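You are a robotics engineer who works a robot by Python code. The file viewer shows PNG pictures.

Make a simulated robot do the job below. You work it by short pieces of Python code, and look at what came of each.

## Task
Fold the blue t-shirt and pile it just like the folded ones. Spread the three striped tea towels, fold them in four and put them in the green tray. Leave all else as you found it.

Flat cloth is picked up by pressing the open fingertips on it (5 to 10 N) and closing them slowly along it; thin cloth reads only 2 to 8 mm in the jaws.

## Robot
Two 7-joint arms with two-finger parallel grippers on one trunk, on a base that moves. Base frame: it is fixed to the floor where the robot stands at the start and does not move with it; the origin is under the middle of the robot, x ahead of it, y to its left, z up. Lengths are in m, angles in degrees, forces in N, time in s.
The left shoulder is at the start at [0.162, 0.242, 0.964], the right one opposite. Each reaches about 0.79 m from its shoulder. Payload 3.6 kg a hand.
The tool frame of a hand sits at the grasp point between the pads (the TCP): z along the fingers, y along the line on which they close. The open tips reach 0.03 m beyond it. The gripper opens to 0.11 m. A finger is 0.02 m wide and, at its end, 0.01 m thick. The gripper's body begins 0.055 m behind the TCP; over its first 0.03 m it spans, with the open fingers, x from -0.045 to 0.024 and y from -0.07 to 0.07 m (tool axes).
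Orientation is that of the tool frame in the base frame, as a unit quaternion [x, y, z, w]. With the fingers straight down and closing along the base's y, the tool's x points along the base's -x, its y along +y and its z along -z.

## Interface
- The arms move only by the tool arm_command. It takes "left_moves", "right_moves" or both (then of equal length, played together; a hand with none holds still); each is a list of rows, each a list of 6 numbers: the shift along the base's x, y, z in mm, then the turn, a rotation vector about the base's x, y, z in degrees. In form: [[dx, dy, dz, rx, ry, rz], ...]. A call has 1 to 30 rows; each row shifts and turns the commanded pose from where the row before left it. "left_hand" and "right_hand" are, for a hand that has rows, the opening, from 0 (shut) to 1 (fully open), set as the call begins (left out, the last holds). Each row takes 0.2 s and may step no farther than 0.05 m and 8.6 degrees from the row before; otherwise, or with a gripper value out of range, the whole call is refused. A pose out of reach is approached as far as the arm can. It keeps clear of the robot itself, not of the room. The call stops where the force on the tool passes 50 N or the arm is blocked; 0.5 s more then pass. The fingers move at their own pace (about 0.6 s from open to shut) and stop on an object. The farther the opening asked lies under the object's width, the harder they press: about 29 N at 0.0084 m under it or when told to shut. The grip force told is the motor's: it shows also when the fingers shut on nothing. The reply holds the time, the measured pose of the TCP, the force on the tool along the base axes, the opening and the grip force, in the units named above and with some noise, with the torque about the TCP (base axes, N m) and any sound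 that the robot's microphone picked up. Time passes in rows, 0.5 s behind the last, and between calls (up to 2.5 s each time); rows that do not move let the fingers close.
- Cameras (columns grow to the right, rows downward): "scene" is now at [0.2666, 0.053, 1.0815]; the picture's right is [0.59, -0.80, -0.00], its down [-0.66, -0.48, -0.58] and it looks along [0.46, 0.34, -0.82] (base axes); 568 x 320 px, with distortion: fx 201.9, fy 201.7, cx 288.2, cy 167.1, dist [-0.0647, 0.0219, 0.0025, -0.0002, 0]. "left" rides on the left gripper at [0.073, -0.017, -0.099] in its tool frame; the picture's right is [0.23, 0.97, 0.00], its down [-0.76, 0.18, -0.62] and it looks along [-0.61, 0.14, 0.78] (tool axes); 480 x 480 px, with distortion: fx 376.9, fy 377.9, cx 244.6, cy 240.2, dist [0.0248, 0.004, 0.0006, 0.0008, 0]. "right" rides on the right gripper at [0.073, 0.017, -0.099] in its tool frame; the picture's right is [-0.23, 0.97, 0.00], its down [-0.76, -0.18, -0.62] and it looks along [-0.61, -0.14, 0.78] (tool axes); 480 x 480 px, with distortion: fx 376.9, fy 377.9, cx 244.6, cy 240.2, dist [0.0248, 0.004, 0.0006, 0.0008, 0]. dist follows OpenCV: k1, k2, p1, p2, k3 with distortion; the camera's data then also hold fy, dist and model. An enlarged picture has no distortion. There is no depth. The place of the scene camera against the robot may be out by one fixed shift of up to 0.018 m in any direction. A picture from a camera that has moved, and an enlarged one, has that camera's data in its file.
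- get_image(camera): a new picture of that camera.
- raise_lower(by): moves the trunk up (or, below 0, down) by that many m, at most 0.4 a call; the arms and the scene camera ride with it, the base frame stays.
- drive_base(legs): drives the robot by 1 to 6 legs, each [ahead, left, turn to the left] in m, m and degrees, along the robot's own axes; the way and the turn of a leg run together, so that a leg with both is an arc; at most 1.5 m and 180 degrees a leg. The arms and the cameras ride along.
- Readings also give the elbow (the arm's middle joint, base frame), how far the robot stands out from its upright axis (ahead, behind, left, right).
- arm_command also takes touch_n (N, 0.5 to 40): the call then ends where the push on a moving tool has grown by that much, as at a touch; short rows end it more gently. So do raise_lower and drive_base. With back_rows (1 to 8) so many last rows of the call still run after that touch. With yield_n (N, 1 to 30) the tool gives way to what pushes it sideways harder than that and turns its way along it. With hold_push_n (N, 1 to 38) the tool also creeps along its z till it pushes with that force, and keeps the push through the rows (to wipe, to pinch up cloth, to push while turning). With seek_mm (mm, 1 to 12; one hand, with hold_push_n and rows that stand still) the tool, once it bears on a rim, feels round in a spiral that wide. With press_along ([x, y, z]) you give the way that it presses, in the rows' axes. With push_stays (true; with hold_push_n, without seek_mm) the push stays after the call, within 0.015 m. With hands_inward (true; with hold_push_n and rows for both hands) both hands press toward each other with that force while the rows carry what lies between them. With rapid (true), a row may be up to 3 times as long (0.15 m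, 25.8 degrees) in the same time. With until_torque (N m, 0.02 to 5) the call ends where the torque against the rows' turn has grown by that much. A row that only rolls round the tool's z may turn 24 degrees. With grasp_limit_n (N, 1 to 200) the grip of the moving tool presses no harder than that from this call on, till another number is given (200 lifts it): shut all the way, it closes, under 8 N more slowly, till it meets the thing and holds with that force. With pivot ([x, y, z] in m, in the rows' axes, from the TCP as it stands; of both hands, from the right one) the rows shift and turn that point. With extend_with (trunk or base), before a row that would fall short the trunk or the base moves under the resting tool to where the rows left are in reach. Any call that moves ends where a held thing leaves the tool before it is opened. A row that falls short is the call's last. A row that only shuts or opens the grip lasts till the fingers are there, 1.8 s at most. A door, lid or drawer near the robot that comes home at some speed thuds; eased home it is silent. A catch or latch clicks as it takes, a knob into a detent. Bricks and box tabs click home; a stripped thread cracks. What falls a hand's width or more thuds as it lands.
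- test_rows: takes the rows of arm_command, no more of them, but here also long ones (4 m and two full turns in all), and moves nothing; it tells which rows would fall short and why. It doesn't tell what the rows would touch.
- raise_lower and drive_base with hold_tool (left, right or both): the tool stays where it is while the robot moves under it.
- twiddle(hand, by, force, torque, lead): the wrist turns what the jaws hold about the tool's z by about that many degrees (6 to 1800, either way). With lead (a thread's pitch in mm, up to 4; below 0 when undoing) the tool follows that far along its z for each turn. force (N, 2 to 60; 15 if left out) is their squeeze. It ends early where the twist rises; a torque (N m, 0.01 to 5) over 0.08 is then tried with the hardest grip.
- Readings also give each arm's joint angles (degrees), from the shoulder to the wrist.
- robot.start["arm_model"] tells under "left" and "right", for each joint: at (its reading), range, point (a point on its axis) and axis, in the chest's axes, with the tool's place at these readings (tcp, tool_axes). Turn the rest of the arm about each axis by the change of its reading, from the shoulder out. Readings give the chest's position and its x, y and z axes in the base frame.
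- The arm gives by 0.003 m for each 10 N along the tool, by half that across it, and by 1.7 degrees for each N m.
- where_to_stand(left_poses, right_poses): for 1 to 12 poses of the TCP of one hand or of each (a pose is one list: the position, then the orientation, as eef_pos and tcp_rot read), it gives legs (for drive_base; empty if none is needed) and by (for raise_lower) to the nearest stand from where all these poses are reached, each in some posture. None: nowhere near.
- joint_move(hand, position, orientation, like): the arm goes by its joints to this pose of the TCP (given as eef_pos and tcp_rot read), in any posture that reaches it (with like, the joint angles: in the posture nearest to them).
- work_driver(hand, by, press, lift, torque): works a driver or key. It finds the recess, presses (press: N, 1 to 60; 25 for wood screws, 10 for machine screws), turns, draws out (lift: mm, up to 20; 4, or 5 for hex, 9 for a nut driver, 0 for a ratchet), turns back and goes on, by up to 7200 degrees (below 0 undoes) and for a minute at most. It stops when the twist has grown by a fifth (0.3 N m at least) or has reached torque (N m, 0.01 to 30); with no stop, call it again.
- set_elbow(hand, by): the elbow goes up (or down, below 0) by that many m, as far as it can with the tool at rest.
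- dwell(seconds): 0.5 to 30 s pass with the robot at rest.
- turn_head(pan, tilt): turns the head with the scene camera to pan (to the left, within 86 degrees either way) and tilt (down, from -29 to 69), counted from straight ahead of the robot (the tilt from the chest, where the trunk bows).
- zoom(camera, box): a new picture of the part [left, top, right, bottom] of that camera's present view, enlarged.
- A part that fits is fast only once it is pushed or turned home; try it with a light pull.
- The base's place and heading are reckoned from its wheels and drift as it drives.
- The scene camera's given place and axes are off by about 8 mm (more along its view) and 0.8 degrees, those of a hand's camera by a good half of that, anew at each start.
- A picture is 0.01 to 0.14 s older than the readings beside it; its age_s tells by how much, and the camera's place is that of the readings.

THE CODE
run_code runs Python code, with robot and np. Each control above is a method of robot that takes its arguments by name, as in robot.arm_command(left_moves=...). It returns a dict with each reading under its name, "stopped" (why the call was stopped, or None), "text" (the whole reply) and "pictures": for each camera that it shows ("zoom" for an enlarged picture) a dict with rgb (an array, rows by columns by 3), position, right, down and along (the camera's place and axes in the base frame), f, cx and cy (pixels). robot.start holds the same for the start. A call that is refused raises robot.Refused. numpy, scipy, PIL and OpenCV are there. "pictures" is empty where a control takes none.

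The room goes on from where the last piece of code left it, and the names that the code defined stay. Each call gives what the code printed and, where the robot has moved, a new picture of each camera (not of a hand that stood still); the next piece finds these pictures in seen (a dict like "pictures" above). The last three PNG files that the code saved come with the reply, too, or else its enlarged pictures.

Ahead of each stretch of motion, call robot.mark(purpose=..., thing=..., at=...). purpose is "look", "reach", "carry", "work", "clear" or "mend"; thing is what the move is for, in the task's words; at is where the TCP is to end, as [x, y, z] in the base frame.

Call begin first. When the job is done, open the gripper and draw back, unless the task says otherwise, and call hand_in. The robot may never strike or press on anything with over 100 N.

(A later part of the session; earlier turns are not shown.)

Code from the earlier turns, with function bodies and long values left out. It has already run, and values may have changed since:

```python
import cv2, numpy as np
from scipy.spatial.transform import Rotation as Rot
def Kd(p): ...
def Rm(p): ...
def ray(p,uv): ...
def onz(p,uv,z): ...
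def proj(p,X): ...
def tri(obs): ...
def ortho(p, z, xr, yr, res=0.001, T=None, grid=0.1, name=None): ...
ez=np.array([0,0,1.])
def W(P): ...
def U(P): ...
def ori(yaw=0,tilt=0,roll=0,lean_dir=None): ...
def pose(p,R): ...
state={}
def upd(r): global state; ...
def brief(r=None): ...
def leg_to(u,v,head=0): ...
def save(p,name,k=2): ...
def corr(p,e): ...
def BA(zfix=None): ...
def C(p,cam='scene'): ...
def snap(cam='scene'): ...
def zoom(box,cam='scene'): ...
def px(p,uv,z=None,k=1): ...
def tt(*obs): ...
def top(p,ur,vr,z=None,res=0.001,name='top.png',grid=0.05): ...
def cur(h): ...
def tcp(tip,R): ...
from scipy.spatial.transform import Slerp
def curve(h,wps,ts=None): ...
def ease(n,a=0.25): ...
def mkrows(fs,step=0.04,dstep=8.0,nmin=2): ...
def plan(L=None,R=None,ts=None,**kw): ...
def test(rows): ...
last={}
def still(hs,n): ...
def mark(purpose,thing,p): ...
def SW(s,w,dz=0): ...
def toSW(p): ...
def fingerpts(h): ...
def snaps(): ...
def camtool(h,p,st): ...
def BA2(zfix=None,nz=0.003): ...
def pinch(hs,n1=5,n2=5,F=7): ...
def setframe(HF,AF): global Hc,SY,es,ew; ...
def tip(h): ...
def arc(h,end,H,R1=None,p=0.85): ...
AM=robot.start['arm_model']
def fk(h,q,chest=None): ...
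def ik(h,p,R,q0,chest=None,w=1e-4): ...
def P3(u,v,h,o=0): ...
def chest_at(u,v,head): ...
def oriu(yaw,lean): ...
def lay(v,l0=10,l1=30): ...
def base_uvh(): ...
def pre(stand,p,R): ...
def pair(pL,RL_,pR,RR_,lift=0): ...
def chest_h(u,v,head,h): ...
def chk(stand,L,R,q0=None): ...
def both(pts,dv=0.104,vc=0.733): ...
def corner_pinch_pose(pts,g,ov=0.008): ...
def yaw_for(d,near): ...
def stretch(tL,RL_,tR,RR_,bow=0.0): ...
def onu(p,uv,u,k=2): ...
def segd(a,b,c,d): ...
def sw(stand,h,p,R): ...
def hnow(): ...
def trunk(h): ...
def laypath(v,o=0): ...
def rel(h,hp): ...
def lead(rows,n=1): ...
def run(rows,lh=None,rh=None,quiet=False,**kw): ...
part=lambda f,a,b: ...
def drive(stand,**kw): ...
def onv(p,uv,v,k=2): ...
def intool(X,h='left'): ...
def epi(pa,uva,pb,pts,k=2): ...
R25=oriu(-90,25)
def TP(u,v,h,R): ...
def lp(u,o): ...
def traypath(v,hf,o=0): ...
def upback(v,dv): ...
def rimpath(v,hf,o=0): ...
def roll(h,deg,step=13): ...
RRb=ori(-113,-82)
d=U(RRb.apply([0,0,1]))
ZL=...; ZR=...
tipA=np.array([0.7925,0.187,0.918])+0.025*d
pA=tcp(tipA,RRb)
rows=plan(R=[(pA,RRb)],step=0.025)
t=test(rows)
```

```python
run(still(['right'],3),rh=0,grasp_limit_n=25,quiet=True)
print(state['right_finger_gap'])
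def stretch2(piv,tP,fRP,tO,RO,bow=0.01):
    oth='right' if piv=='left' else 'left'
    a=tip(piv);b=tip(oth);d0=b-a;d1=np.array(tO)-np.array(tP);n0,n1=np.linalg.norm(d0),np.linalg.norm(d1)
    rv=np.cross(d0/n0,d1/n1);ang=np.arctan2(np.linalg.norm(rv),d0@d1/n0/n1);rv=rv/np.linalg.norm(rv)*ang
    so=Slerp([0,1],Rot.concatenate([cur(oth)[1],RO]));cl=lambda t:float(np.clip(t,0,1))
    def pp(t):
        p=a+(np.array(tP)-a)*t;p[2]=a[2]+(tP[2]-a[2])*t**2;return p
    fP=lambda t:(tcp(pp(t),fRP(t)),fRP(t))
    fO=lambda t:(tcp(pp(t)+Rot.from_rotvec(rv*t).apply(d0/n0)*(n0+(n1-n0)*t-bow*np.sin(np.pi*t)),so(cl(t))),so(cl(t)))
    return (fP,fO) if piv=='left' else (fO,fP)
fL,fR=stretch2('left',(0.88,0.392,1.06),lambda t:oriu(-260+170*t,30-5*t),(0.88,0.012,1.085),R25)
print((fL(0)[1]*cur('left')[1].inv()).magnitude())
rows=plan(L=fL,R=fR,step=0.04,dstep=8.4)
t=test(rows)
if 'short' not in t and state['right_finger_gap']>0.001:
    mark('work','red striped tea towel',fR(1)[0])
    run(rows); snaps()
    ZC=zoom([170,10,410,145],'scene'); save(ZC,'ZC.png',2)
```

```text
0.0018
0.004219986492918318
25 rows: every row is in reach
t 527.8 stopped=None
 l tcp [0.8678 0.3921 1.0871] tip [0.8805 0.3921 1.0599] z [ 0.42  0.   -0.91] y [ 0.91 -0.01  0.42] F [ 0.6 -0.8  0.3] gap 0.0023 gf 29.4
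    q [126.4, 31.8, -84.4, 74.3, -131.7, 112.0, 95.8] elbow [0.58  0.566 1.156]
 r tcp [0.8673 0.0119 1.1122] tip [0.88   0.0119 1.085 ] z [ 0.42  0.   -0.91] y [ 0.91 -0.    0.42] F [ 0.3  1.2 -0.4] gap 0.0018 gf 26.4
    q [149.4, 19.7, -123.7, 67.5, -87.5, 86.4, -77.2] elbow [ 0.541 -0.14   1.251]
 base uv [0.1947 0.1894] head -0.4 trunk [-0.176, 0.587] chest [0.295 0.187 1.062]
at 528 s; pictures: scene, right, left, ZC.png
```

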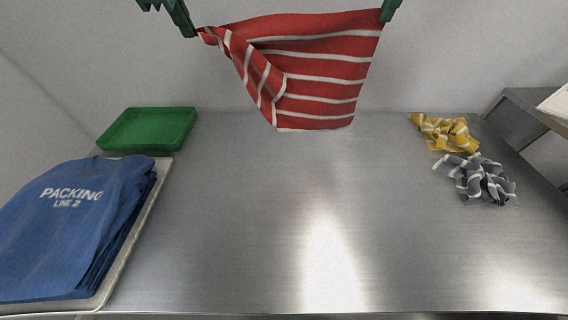

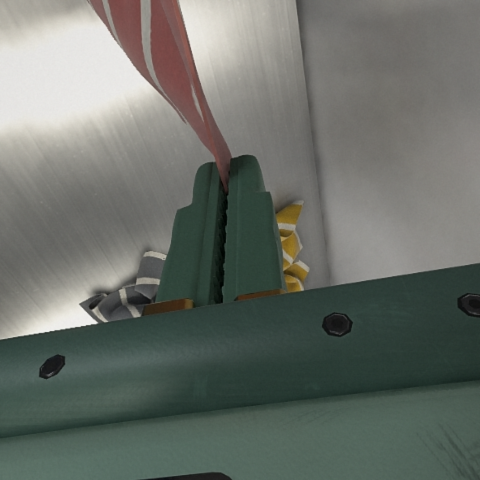

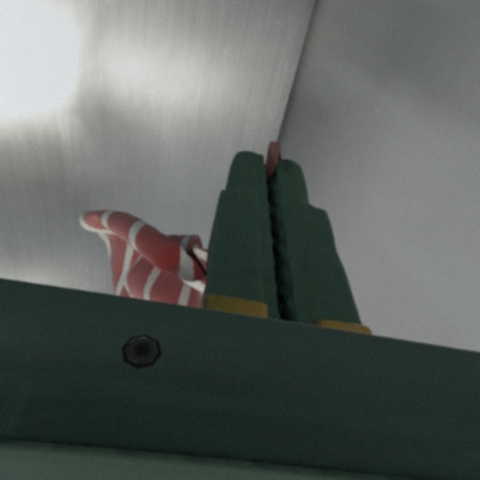

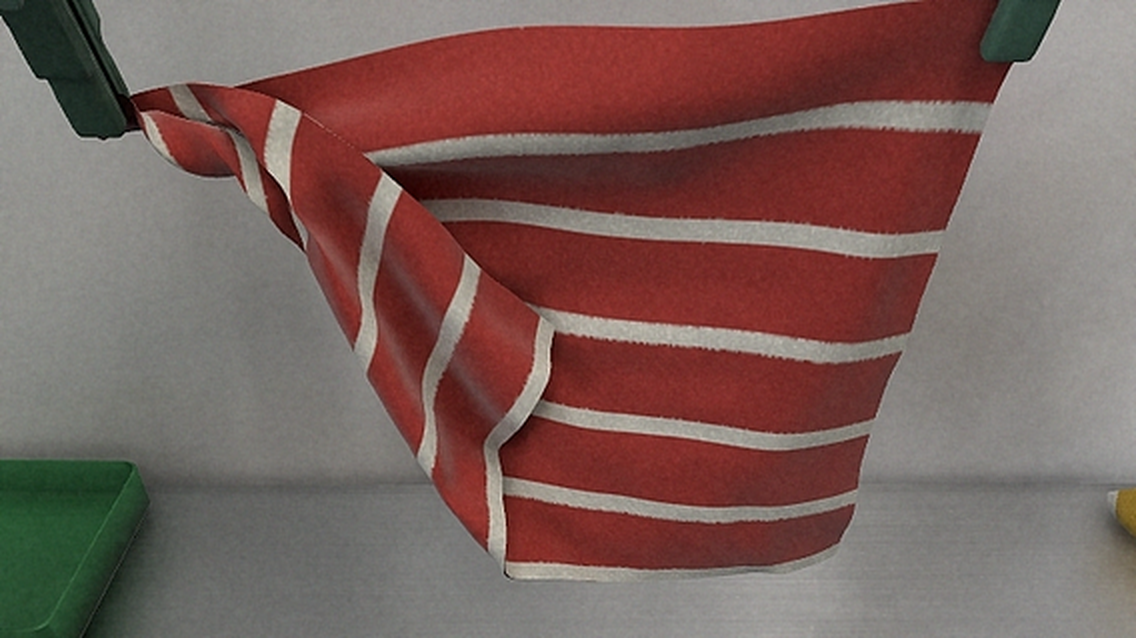

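```python
ZC=zoom([180,10,270,70],'scene'); save(ZC,'ZC.png',2)
ZL=zoom([60,130,300,320],'left'); save(ZL,'ZL.png',2)
```

```text
at 528 s; pictures: ZC.png, ZL.png
```

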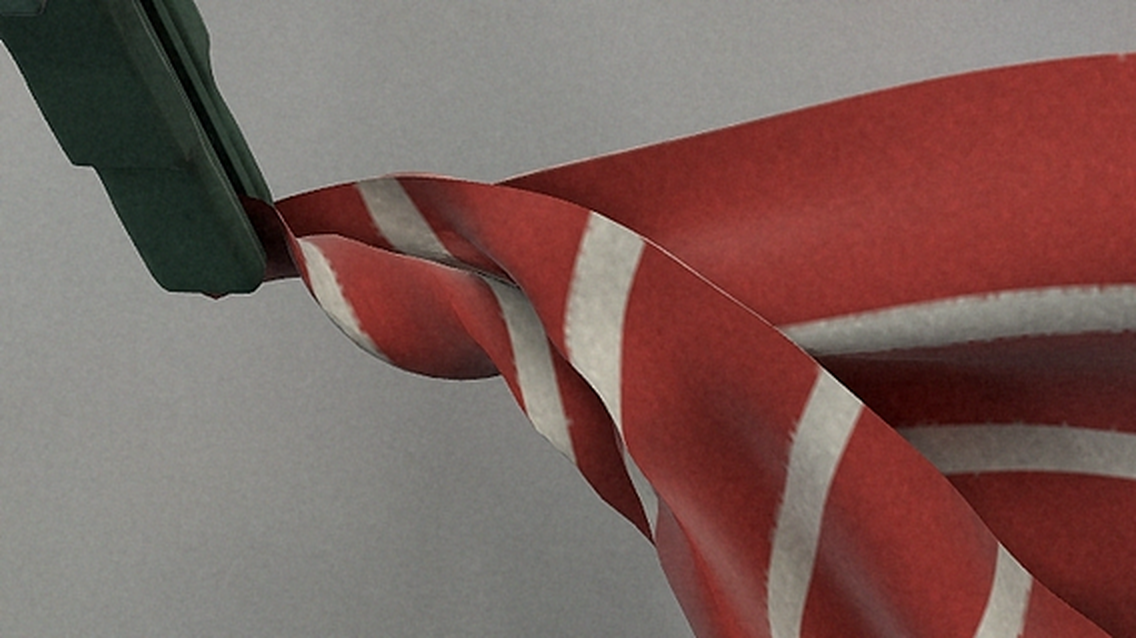

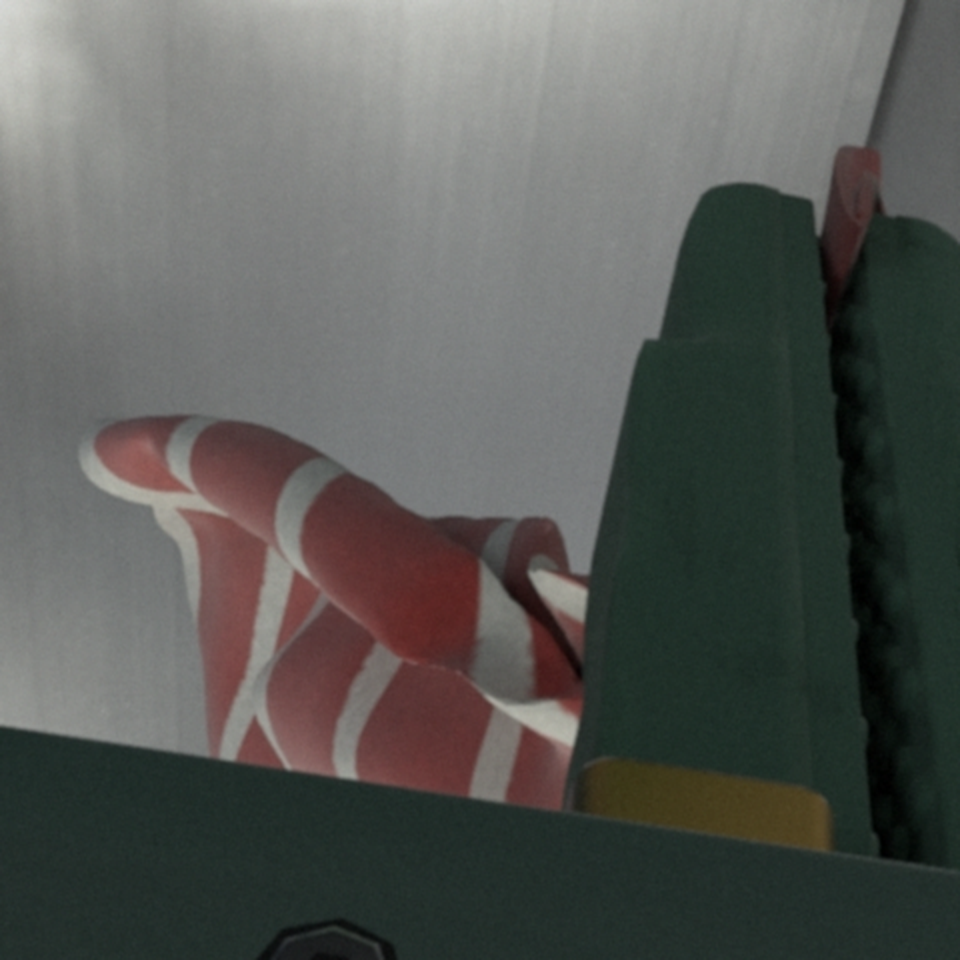

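```python
RLa=ori(-68,76); dL=U(RLa.apply([0,0,1]))
Rrh=oriu(-90,28)
fL,fR=stretch((0.785,0.215,0.905),RLa,(0.78,0.12,1.265),Rrh,bow=0.0)
def early(f,g): 
    return f,g
rows=plan(L=fL,R=fR,step=0.045,dstep=8.4)
t=test(rows)
if 'short' not in t:
    mark('mend','red striped tea towel',fL(1)[0])
    run(rows,quiet=True)
    run(lead(plan(L=[(cur('left')[0]-0.10*dL,RLa)],step=0.035),2),lh=0.45); snaps()
    ZC=zoom([220,40,420,153],'scene'); save(ZC,'ZC.png',2); save(last['left'],'l.png',2)
```

```text
12 rows: every row is in reach
t 533.9 stopped=None
 l tcp [0.7367 0.3316 0.937 ] tip [0.7476 0.3046 0.9299] z [ 0.36 -0.9  -0.24] y [0.93 0.37 0.  ] F [-0.5 -1.4  0.5] gap 0.0499 gf 0.1
    q [47.4, 52.6, -29.7, 116.0, -88.7, 49.0, 128.0] elbow [0.444 0.666 0.9  ]
 r tcp [0.7662 0.1202 1.2912] tip [0.7804 0.1202 1.2647] z [ 0.47 -0.   -0.88] y [0.88 0.   0.47] F [ 0.4  0.4 -0.5] gap 0.0018 gf 26.8
    q [164.0, 3.3, -114.4, 49.4, -91.5, 114.9, -87.7] elbow [ 0.487 -0.048  1.317]
 base uv [0.1947 0.1894] head -0.4 trunk [-0.176, 0.587] chest [0.294 0.187 1.064]
at 534 s; pictures: scene, right, left, ZC.png, l.png
```

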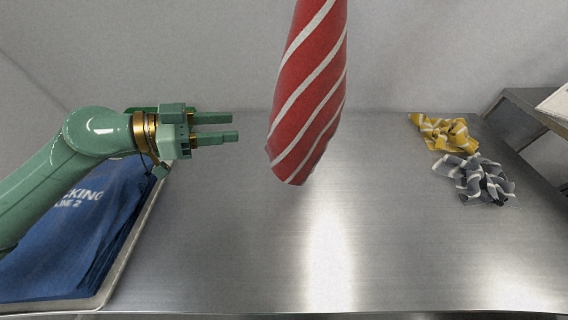

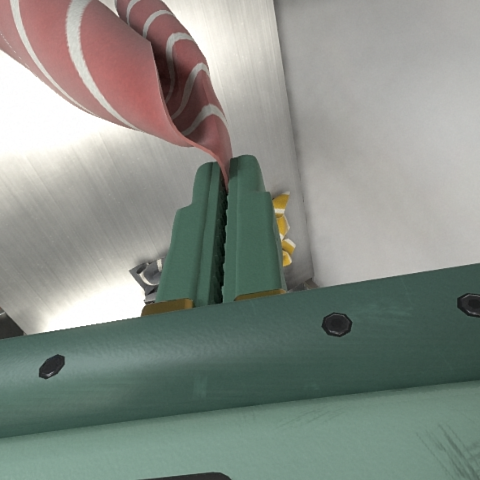

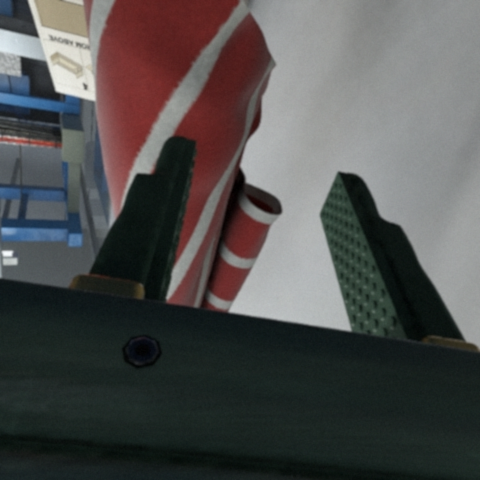

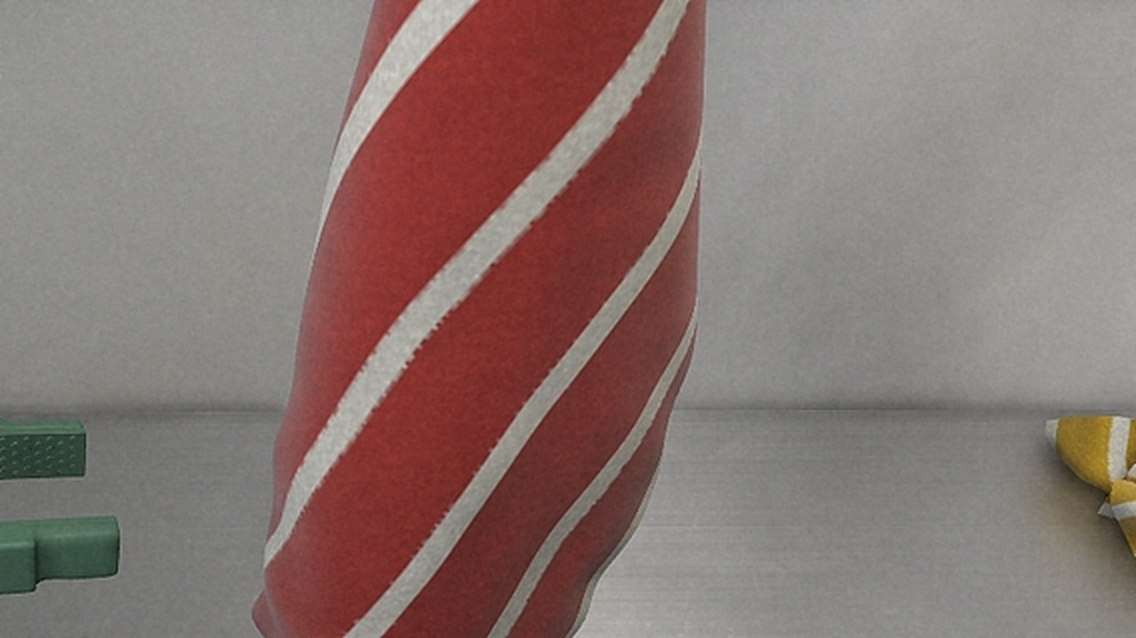

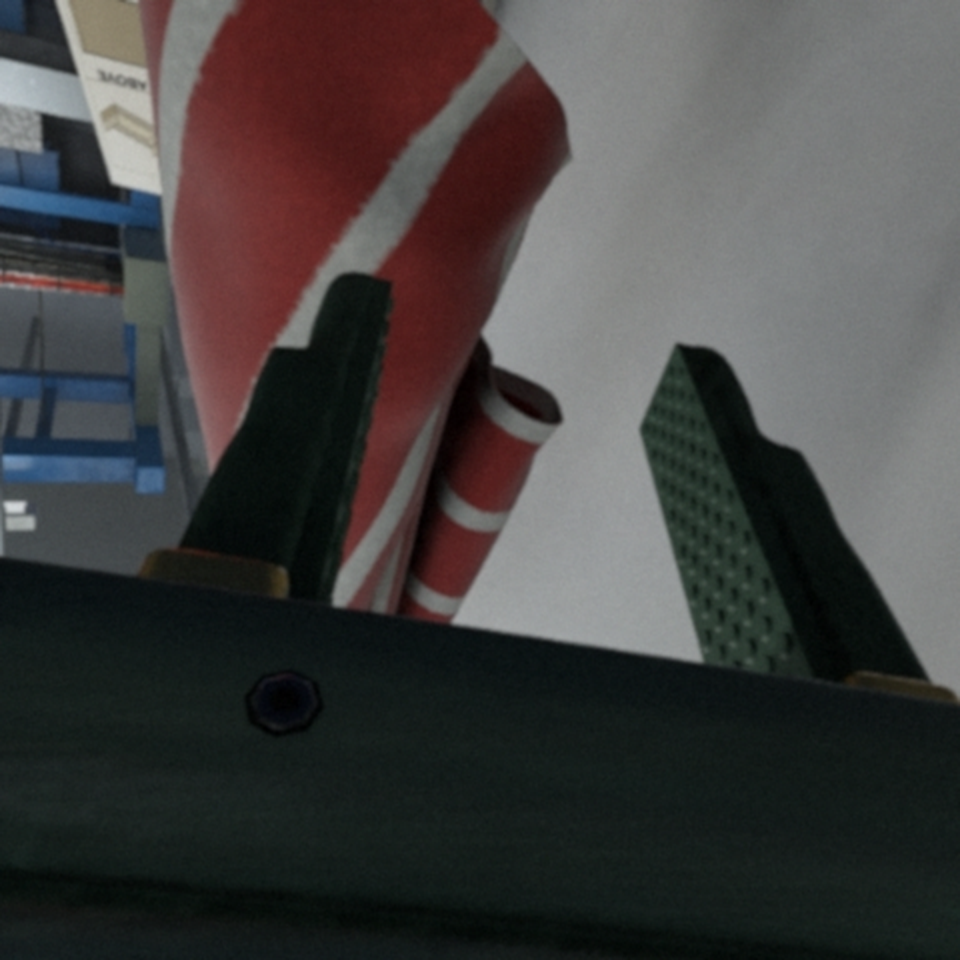

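```python
rows=roll('right',-80,step=11)
t=test(rows)
if 'short' not in t:
    mark('mend','red striped tea towel',cur('right')[0])
    run(rows); snaps()
    ZC=zoom([220,70,420,183],'scene'); save(ZC,'ZC.png',2); save(last['left'],'l.png',2)
```

```text
10 rows: every row is in reach
t 538.9 stopped=None
 l tcp [0.7371 0.3313 0.9368] tip [0.748  0.3042 0.9297] z [ 0.36 -0.9  -0.24] y [0.93 0.37 0.  ] F [-0.4 -1.3  0.6] gap 0.0499 gf 0.0
    q [47.4, 52.4, -29.7, 115.9, -88.7, 49.1, 127.9] elbow [0.443 0.665 0.899]
 r tcp [0.7666 0.1203 1.2915] tip [0.7808 0.1203 1.2651] z [ 0.47 -0.   -0.88] y [0.15 0.99 0.08] F [ 0.4  0.3 -0.8] gap 0.0018 gf 27.3
    q [164.0, 3.2, -114.4, 49.2, -91.5, 115.0, -168.1] elbow [ 0.487 -0.048  1.317]
 base uv [0.1946 0.1894] head -0.4 trunk [-0.176, 0.587] chest [0.294 0.187 1.064]
at 539 s; pictures: scene, right, ZC.png, l.png
```

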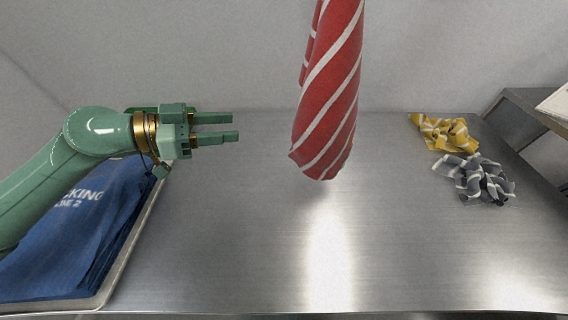

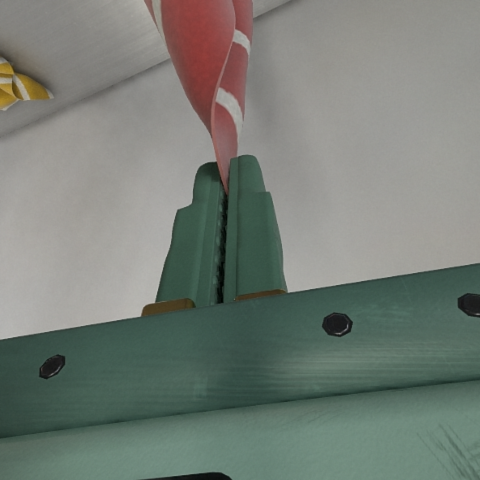

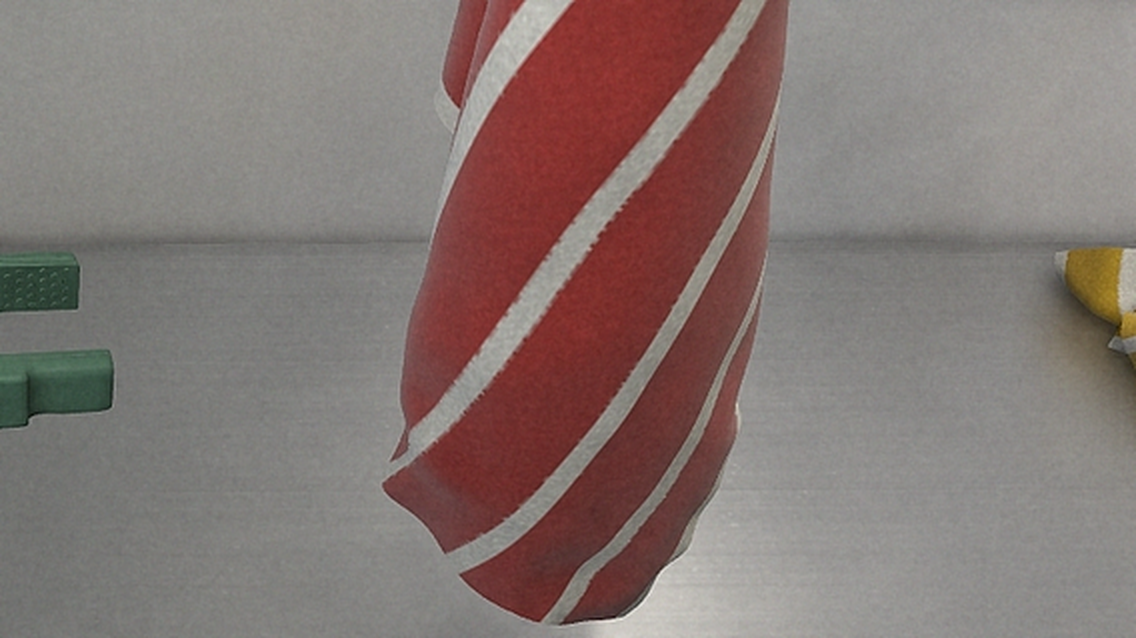

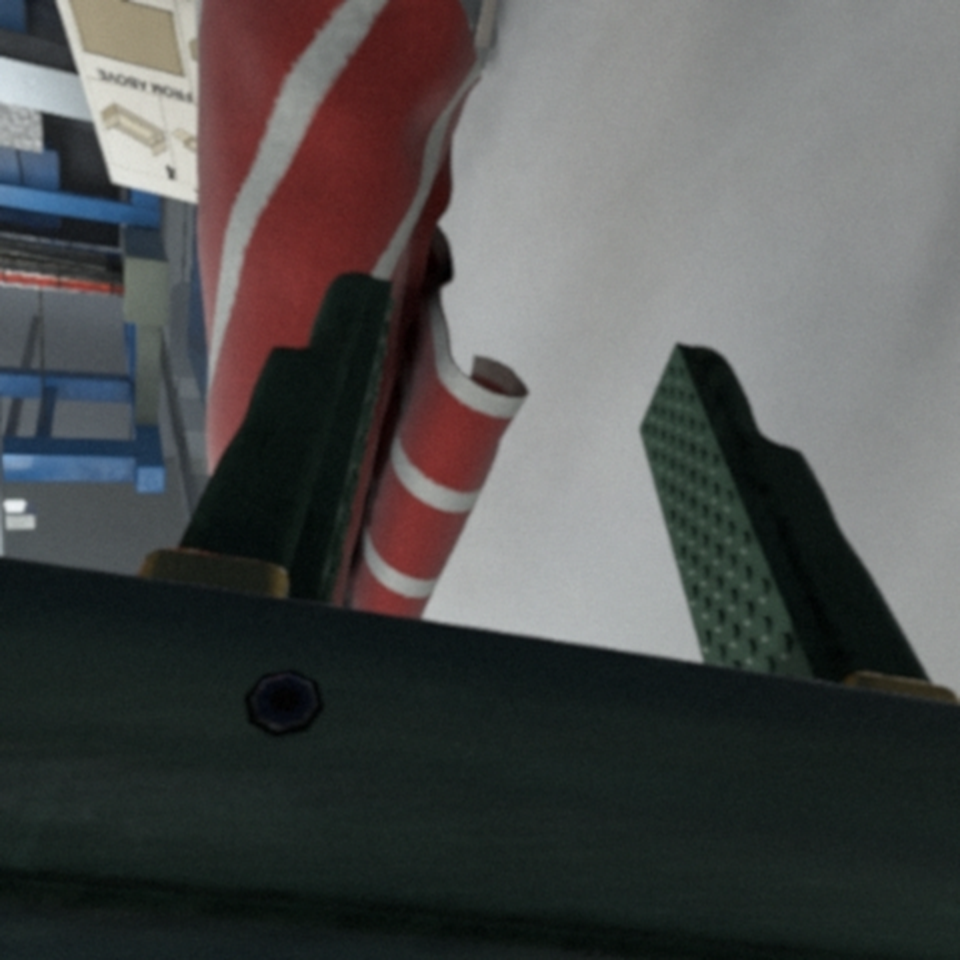

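```python
brief()
snaps()
save(last['scene'],'s.png',2)
save(last['left'],'l.png',1.5)
save(last['right'],'r.png',1.5)
```

```text
t 538.9 stopped=None
 l tcp [0.7371 0.3313 0.9368] tip [0.748  0.3042 0.9297] z [ 0.36 -0.9  -0.24] y [0.93 0.37 0.  ] F [-0.4 -1.3  0.6] gap 0.0499 gf 0.0
    q [47.4, 52.4, -29.7, 115.9, -88.7, 49.1, 127.9] elbow [0.443 0.665 0.899]
 r tcp [0.7666 0.1203 1.2915] tip [0.7808 0.1203 1.2651] z [ 0.47 -0.   -0.88] y [0.15 0.99 0.08] F [ 0.4  0.3 -0.8] gap 0.0018 gf 27.3
    q [164.0, 3.2, -114.4, 49.2, -91.5, 115.0, -168.1] elbow [ 0.487 -0.048  1.317]
 base uv [0.1946 0.1894] head -0.4 trunk [-0.176, 0.587] chest [0.294 0.187 1.064]
at 541 s; pictures: s.png, l.png, r.png
```

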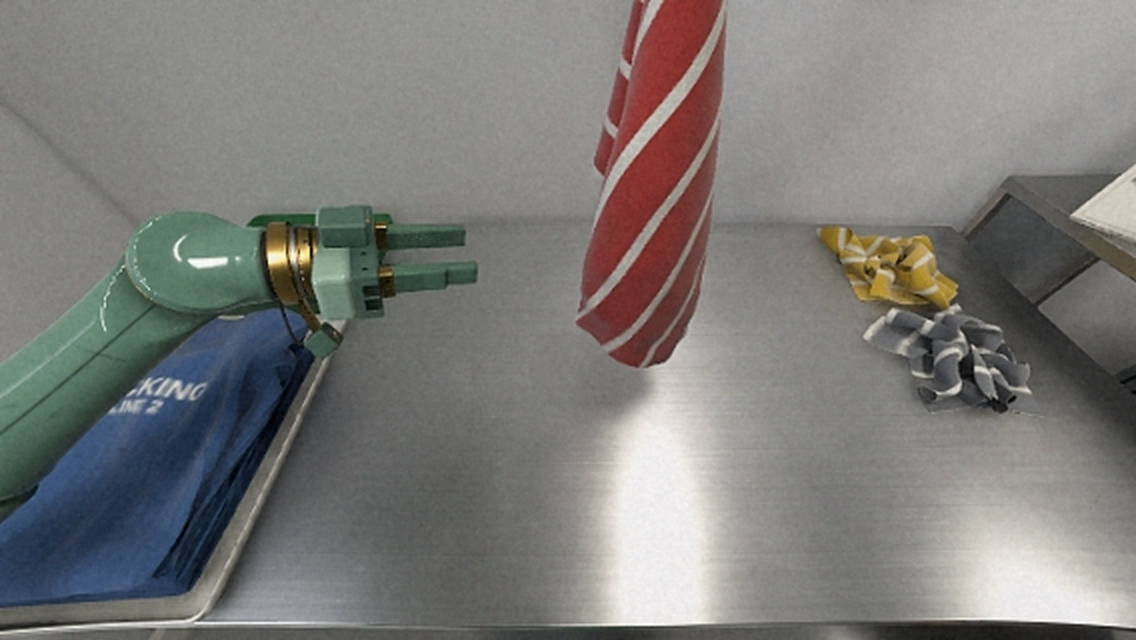

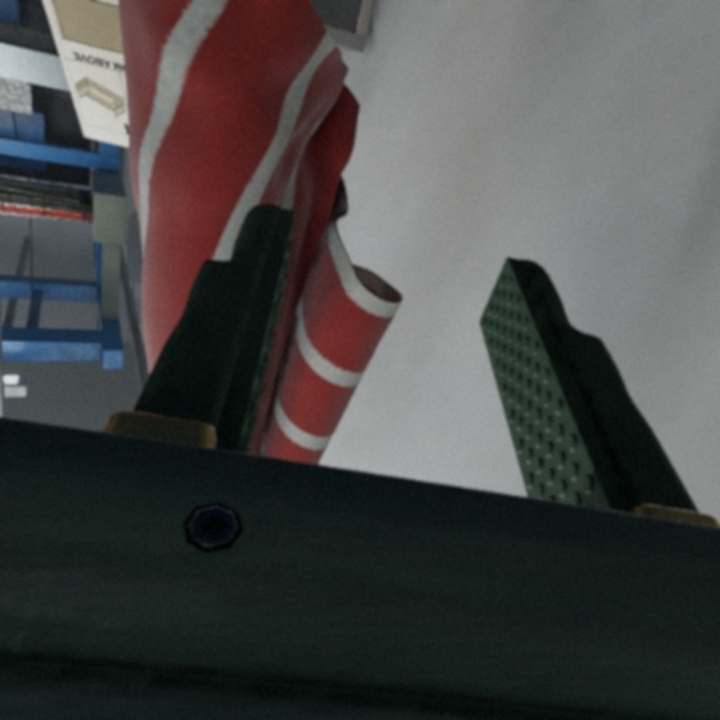

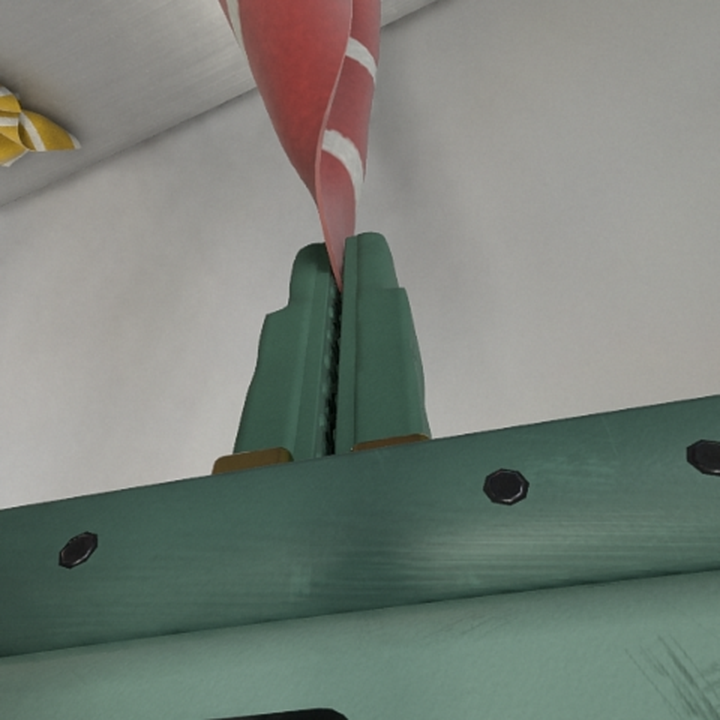

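```python
z1=zoom((260,70,380,200));save(z1,'z1.png',1.5)
z2=zoom((140,0,300,200),'left');save(z2,'z2.png',1.5)
print(z1['rgb'].shape,z2['rgb'].shape)
```

```text
(319, 568, 3) (480, 480, 3)
at 544 s; pictures: z1.png, z2.png
```

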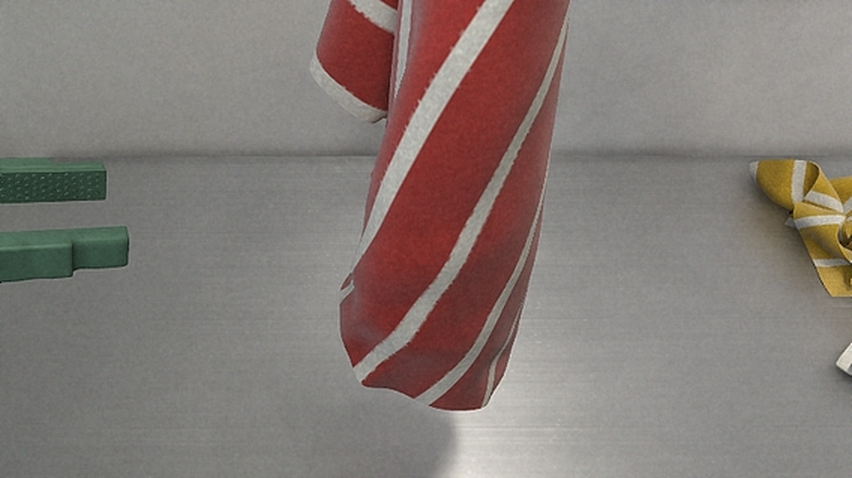

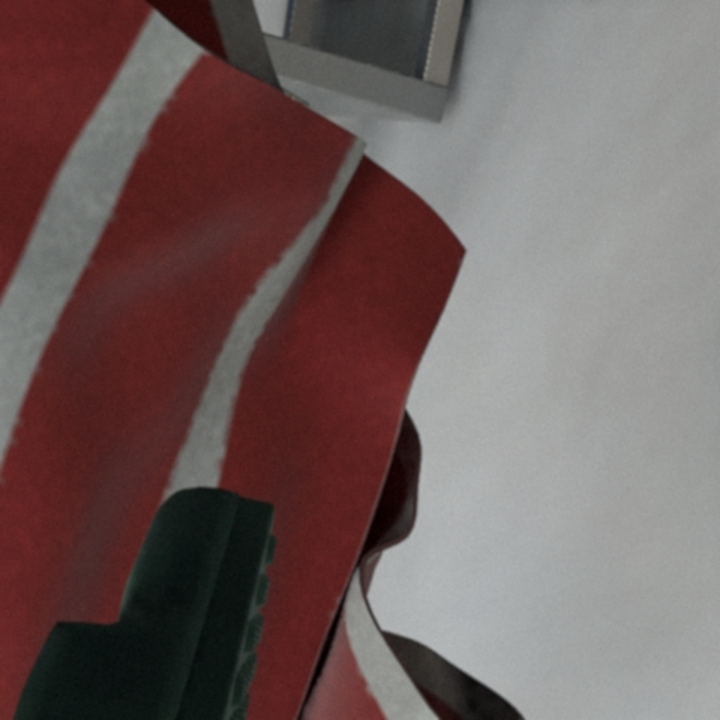

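```python
print(tt((z1,(343,295),1.5),(z2,(362,145),1.5)))
print(tt((z1,(360,375),1.5),(z2,(178,32),1.5)))
print(tt((z1,(311,66),1.5),(last['left'],(402,297),1.5)))
print(U(z2['position']),U(z1['position']))
def rayU(p,uv,k):
    a=px(p,uv,0.9,k);c=U(p['position']);d=a-c;d/=np.linalg.norm(d)
    if d@U(p['along'])<0:d=-d
    return c,d
print(U(np.array([1,0,0.])),U(np.zeros(3)))
c,d=rayU(z2,(465,250),1.5)
for s in(0.26,0.28,0.3,0.32,0.34,0.36): print(s,(c+d*s).round(3))
```

```text
(array([0.7604, 0.1755, 0.8726]), array([0.0152, 0.0152]))
(array([0.7211, 0.1663, 0.8582]), array([0.0254, 0.0254]))
(array([0.8223, 0.192 , 0.9744]), array([0.0005, 0.0005]))
[0.6783 0.4189 0.8975] [0.4281 0.1942 1.1826]
[ 0.9632 -0.2689  0.    ] [0. 0. 0.]
0.26 [0.791 0.184 0.895]
0.28 [0.799 0.166 0.895]
0.3 [0.808 0.148 0.894]
0.32 [0.817 0.13  0.894]
0.34 [0.825 0.112 0.894]
0.36 [0.834 0.094 0.894]
at 544 s; pictures: none, as the robot has not moved
```

```python
A={'c':(465,250),'s1':(362,145),'s2':(178,32)}
B={'a':(341,292),'b':(360,375),'c':(420,403),'d':(487,405),'e':(352,272)}
for ka,a in A.items():
    for kb,b in B.items():
        X,r=tt((z1,b,1.5),(z2,a,1.5));print(ka,kb,X.round(3),r[0].round(4))
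z3=zoom((280,120,330,190));save(z3,'z3.png',2)
z4=zoom((60,0,300,240),'left');save(z4,'z4.png',1.8)
```

```text
c a [0.771 0.181 0.878] 0.0255
c b [0.745 0.18  0.866] 0.0518
c c [0.743 0.15  0.861] 0.0665
c d [0.752 0.112 0.859] 0.0747
c e [0.78  0.172 0.881] 0.0206
s1 a [0.761 0.176 0.873] 0.0141
s1 b [0.738 0.173 0.859] 0.0406
s1 c [0.737 0.14  0.852] 0.0539
s1 d [0.746 0.099 0.848] 0.0603
s1 e [0.768 0.168 0.876] 0.0088
s2 a [0.74  0.174 0.874] 0.0002
s2 b [0.721 0.166 0.858] 0.0254
s2 c [0.72  0.132 0.85 ] 0.0364
s2 d [0.727 0.09  0.844] 0.0402
s2 e [0.746 0.167 0.878] 0.0058
at 546 s; pictures: z3.png, z4.png
```

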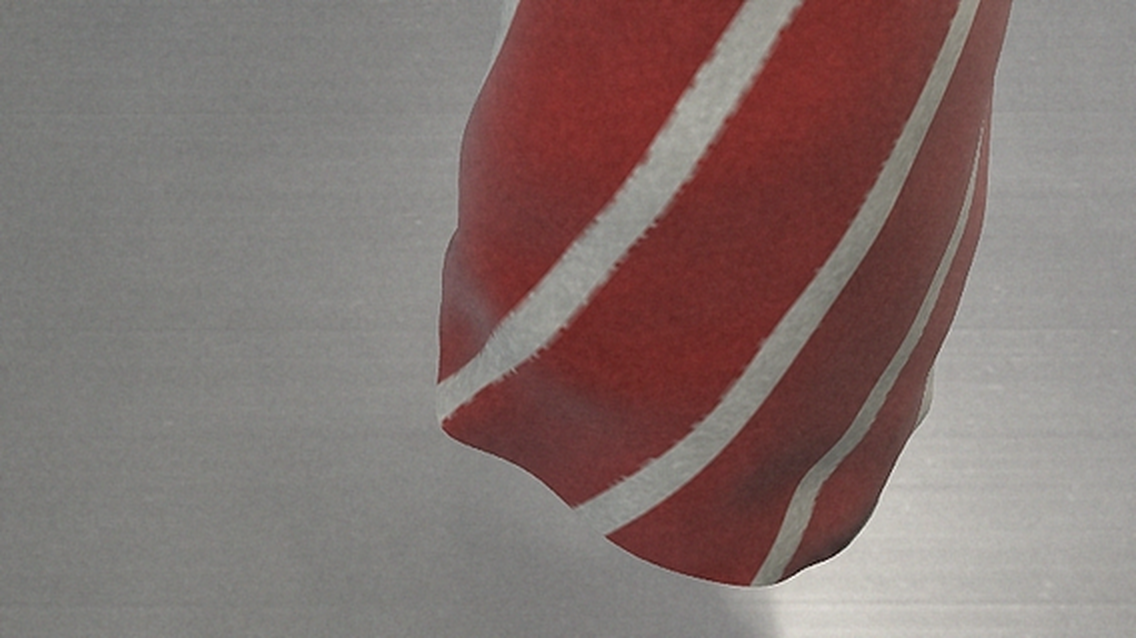

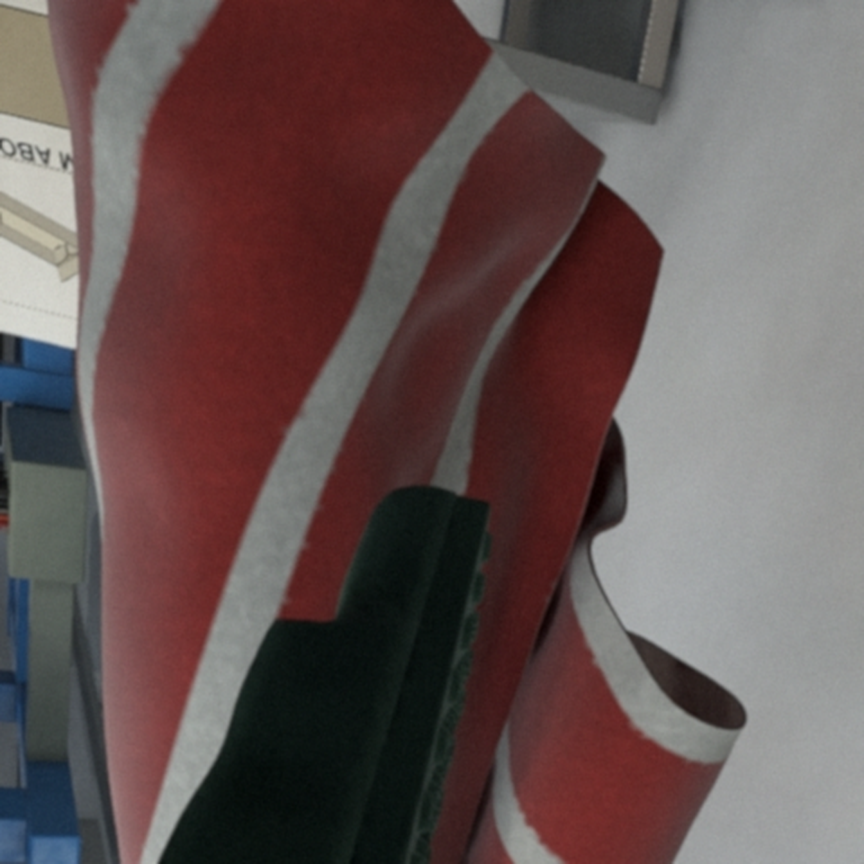

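```python
print(AM['left']['range'],AM['right']['range'])
qr=state['right_joint angles'];ql=state['left_joint angles']
print('sh',fk('left',ql)[2][1].round(3),fk('right',qr)[2][1].round(3))
for (u,v,z) in[(0.70,0.2,1.265),(0.70,0.28,1.265),(0.66,0.25,1.265),(0.72,0.33,1.265)]:
    for yaw,la in[(10,20),(25,30),(40,40)]:
        R_=Rot.from_euler('z',la,degrees=True)*oriu(yaw-la,28)
        q,e=ik('right',tcp((u,v,z),R_),R_,qr);print((u,v,z),yaw,la,q.round(0),round(e,4),fk('right',q)[2][3].round(2))
for (u,v) in[(0.81,0.145),(0.73,0.22),(0.73,0.30),(0.69,0.27)]:
    for az in(240,220,200,180):
        for tl in(70,):
            R_=ori(az-360,tl);q,e=ik('left',np.array([u,v,0.92]),R_,ql);print((u,v),az,tl,q.round(0),round(e,4),fk('left',q)[2][3].round(2))
```

```text
[[-66.0, 170.0], [-23.0, 147.0], [-147.0, 147.0], [2.0, 144.0], [-164.0, 164.0], [-164.0, 164.0], [-172.0, 172.0]] [[-66.0, 170.0], [-23.0, 147.0], [-147.0, 147.0], [2.0, 144.0], [-164.0, 164.0], [-164.0, 164.0], [-172.0, 172.0]]
sh [0.315 0.428 1.058] [ 0.311 -0.055  1.058]
(0.7, 0.2, 1.265) 10 20 [ 167.    5. -103.   63.  -86.  110. -167.] 0.0 [ 0.47 -0.06  1.33]
(0.7, 0.2, 1.265) 25 30 [ 162.   11.  -94.   71.  -90.  107. -172.] 0.0189 [ 0.49 -0.09  1.32]
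(0.7, 0.2, 1.265) 40 40 [ 159.   16.  -89.   82.  -90.   99. -172.] 0.055 [ 0.5  -0.12  1.3 ]
(0.7, 0.28, 1.265) 10 20 [ 166.  -12. -104.   43.  -85.  114. -171.] 0.0 [0.47 0.03 1.31]
(0.7, 0.28, 1.265) 25 30 [ 162.   -3.  -93.   57.  -90.  107. -172.] 0.02 [ 0.49 -0.01  1.31]
(0.7, 0.28, 1.265) 40 40 [ 158.    4.  -88.   70.  -90.   98. -172.] 0.0506 [ 0.5  -0.05  1.31]
(0.66, 0.25, 1.265) 10 20 [ 170.   -1.  -99.   62.  -84.  111. -161.] 0.0 [ 0.45 -0.02  1.33]
(0.66, 0.25, 1.265) 25 30 [ 164.    3.  -91.   65.  -90.  111. -172.] 0.0032 [ 0.48 -0.04  1.32]
(0.66, 0.25, 1.265) 40 40 [ 160.    9.  -86.   77.  -90.  103. -172.] 0.0355 [ 0.49 -0.08  1.31]
(0.72, 0.33, 1.265) 10 20 [ 162.  -21. -101.   31.  -90.  114. -172.] 0.0202 [0.47 0.08 1.29]
(0.72, 0.33, 1.265) 25 30 [ 160.  -12.  -94.   47.  -90.  104. -172.] 0.0354 [0.49 0.04 1.3 ]
(0.72, 0.33, 1.265) 40 40 [ 157.   -5.  -89.   60.  -90.   95. -172.] 0.0618 [ 0.51 -0.    1.3 ]
(0.81, 0.145) 240 70 [  95.   -6.  -57.   15. -100.  124.   40.] 0.0 [0.62 0.37 1.01]
(0.81, 0.145) 220 70 [ 99.  -8. -85.  11. -90. 145.  16.] 0.048 [0.62 0.35 1.02]
(0.81, 0.145) 200 70 [ 106.  -11. -126.   16.  -74.  164.  -15.] 0.091 [0.62 0.35 1.04]
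(0.81, 0.145) 180 70 [ 112.  -12. -138.   29.  -74.  164.  -31.] 0.1326 [0.62 0.34 1.07]
(0.73, 0.22) 240 70 [ 78.  25. -54.  75. -86. 104.  73.] 0.0 [0.58 0.53 0.93]
(0.73, 0.22) 220 70 [ 90.  15. -69.  52. -92. 133.  38.] 0.0 [0.61 0.48 0.98]
(0.73, 0.22) 200 70 [ 110.   -1. -130.   34.  -74.  164.  -20.] 0.0134 [0.63 0.4  1.06]
(0.73, 0.22) 180 70 [ 117.   -6. -143.   44.  -74.  164.  -37.] 0.0563 [0.62 0.37 1.1 ]
(0.73, 0.3) 240 70 [ 77.  34. -53.  76. -86. 113.  64.] 0.0 [0.56 0.58 0.94]
(0.73, 0.3) 220 70 [ 91.  25. -73.  56. -93. 141.  29.] 0.0 [0.6  0.53 0.99]
(0.73, 0.3) 200 70 [ 115.    8. -138.   44.  -74.  164.  -28.] 0.0128 [0.63 0.45 1.08]
(0.73, 0.3) 180 70 [ 121.    2. -147.   52.  -80.  164.  -44.] 0.0494 [0.62 0.42 1.11]
(0.69, 0.27) 240 70 [ 72.  35. -51.  89. -83. 104.  76.] 0.0 [0.55 0.59 0.92]
(0.69, 0.27) 220 70 [ 84.  27. -64.  72. -88. 128.  48.] 0.0 [0.59 0.55 0.96]
(0.69, 0.27) 200 70 [100.  18. -92.  57. -95. 154.   6.] 0.0 [0.62 0.49 1.02]
(0.69, 0.27) 180 70 [ 121.   -2. -147.   54.  -75.  164.  -42.] 0.0204 [0.62 0.4  1.11]
at 546 s; pictures: none, as the robot has not moved
```

```python
for (u,v,z) in[(0.78,0.2,1.265),(0.74,0.25,1.265),(0.76,0.3,1.265)]:
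    for yaw,tl in[(10,50),(25,50),(40,50),(25,65),(40,65),(55,65),(40,80),(55,80),(70,80)]:
        R_=ori(yaw,tl)
        q,e=ik('right',tcp((u,v,z),R_),R_,qr);pts=fk('right',q)[2];print((u,v,z),yaw,tl,q.round(0),round(e,4),'el',pts[3].round(2),'wr',pts[5].round(2))
```

```text
(0.78, 0.2, 1.265) 10 50 [ 163.    8. -102.   74. -102.   88. -149.] 0.0 el [ 0.49 -0.07  1.32] wr [0.61 0.17 1.41]
(0.78, 0.2, 1.265) 25 50 [ 159.   15.  -97.   77.  -97.   81. -161.] 0.0 el [ 0.5  -0.11  1.3 ] wr [0.63 0.13 1.41]
(0.78, 0.2, 1.265) 40 50 [ 155.   20.  -94.   80.  -90.   74. -172.] 0.0133 el [ 0.51 -0.14  1.28] wr [0.64 0.09 1.4 ]
(0.78, 0.2, 1.265) 25 65 [ 155.   22.  -93.   95. -116.   72. -140.] 0.0 el [ 0.51 -0.15  1.28] wr [0.6  0.12 1.36]
(0.78, 0.2, 1.265) 40 65 [ 149.   28.  -89.   93. -103.   61. -157.] 0.0 el [ 0.52 -0.18  1.25] wr [0.63 0.07 1.36]
(0.78, 0.2, 1.265) 55 65 [ 144.   31.  -86.   93.  -90.   53. -172.] 0.0214 el [ 0.53 -0.19  1.23] wr [0.65 0.04 1.35]
(0.78, 0.2, 1.265) 40 80 [ 138.   33.  -81.  106. -130.   55. -137.] 0.0 el [ 0.54 -0.2   1.21] wr [0.61 0.06 1.3 ]
(0.78, 0.2, 1.265) 55 80 [ 134.   36.  -80.  100. -100.   40. -164.] 0.0 el [ 0.54 -0.22  1.19] wr [0.66 0.02 1.3 ]
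(0.78, 0.2, 1.265) 70 80 [ 129.   37.  -77.  102.  -90.   34. -172.] 0.0498 el [ 0.55 -0.22  1.17] wr [0.66 0.02 1.28]
(0.74, 0.25, 1.265) 10 50 [ 166.    2. -100.   73. -101.   91. -145.] 0.0 el [ 0.47 -0.04  1.33] wr [0.57 0.22 1.41]
(0.74, 0.25, 1.265) 25 50 [ 161.    9.  -95.   78.  -98.   83. -154.] 0.0 el [ 0.49 -0.08  1.31] wr [0.59 0.18 1.41]
(0.74, 0.25, 1.265) 40 50 [ 156.   14.  -90.   79.  -92.   78. -168.] 0.0 el [ 0.51 -0.11  1.29] wr [0.61 0.14 1.41]
(0.74, 0.25, 1.265) 25 65 [ 157.   15.  -91.   95. -119.   76. -134.] 0.0 el [ 0.5  -0.11  1.3 ] wr [0.56 0.17 1.36]
(0.74, 0.25, 1.265) 40 65 [ 151.   22.  -86.   96. -109.   65. -147.] 0.0 el [ 0.52 -0.15  1.27] wr [0.59 0.12 1.36]
(0.74, 0.25, 1.265) 55 65 [ 144.   25.  -82.   92.  -94.   58. -169.] 0.0 el [ 0.54 -0.16  1.24] wr [0.63 0.09 1.36]
(0.74, 0.25, 1.265) 40 80 [ 140.   26.  -79.  109. -137.   64. -130.] 0.0 el [ 0.55 -0.17  1.23] wr [0.57 0.11 1.3 ]
(0.74, 0.25, 1.265) 55 80 [ 134.   30.  -76.  105. -116.   46. -148.] 0.0 el [ 0.56 -0.19  1.2 ] wr [0.62 0.07 1.3 ]
(0.74, 0.25, 1.265) 70 80 [ 130.   32.  -76.  101.  -90.   36. -172.] 0.0192 el [ 0.56 -0.2   1.18] wr [0.65 0.05 1.3 ]
(0.76, 0.3, 1.265) 10 50 [ 164.  -10. -102.   57.  -99.   91. -149.] 0.0 el [0.48 0.02 1.31] wr [0.59 0.27 1.41]
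(0.76, 0.3, 1.265) 25 50 [ 160.   -1.  -96.   65.  -96.   82. -157.] 0.0 el [ 0.5  -0.02  1.31] wr [0.61 0.23 1.41]
(0.76, 0.3, 1.265) 40 50 [ 155.    4.  -91.   67.  -91.   77. -171.] 0.0 el [ 0.52 -0.05  1.29] wr [0.63 0.19 1.41]
(0.76, 0.3, 1.265) 25 65 [ 157.    6.  -93.   84. -117.   74. -134.] 0.0 el [ 0.51 -0.06  1.3 ] wr [0.58 0.22 1.36]
(0.76, 0.3, 1.265) 40 65 [ 150.   12.  -88.   86. -110.   63. -147.] 0.0 el [ 0.53 -0.1   1.27] wr [0.61 0.17 1.36]
(0.76, 0.3, 1.265) 55 65 [ 143.   16.  -82.   83.  -95.   57. -170.] 0.0 el [ 0.55 -0.11  1.25] wr [0.65 0.14 1.36]
(0.76, 0.3, 1.265) 40 80 [ 139.   16.  -81.  100. -140.   62. -129.] 0.0 el [ 0.56 -0.12  1.23] wr [0.59 0.16 1.3 ]
(0.76, 0.3, 1.265) 55 80 [ 133.   21.  -77.   96. -119.   46. -147.] 0.0 el [ 0.58 -0.14  1.2 ] wr [0.64 0.12 1.3 ]
(0.76, 0.3, 1.265) 70 80 [ 131.   23.  -79.   92.  -90.   33. -172.] 0.0178 el [ 0.58 -0.15  1.19] wr [0.67 0.1  1.3 ]
at 546 s; pictures: none, as the robot has not moved
```

```python
RH=ori(45,68);RLa=ori(-112,78)
pL=np.array([0.785,0.375,0.93])
rows=plan(L=[(pL,RLa)],R=[(tcp((0.73,0.195,1.275),RH),RH)],step=0.02,dstep=6)
t=test(rows)
if 'short' not in t:
    mark('reach','red tea towel',pL)
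    run(rows)
    snaps();save(last['scene'],'s.png',2);save(last['left'],'l.png',1.5);save(last['right'],'r.png',1.5)
```

```text
14 rows: every row is in reach
t 548.8 stopped=None
 l tcp [0.786  0.3747 0.9302] tip [0.7751 0.3475 0.924 ] z [-0.36 -0.91 -0.21] y [ 0.93 -0.37 -0.  ] F [-1.5 -1.6  0.1] gap 0.0499 gf 0.0
    q [81.4, 35.2, -54.0, 55.0, -82.9, 124.1, 49.6] elbow [0.568 0.587 0.961]
 r tcp [0.7104 0.1754 1.2864] tip [0.7301 0.195  1.275 ] z [ 0.65  0.65 -0.38] y [-0.71  0.71  0.  ] F [0.7 0.6 0.1] gap 0.0018 gf 27.4
    q [147.6, 33.4, -81.7, 102.6, -104.3, 62.7, -155.7] elbow [ 0.514 -0.205  1.244]
 base uv [0.1946 0.1894] head -0.4 trunk [-0.176, 0.587] chest [0.295 0.187 1.063]
at 549 s; pictures: scene, right, left, s.png, l.png, r.png
```

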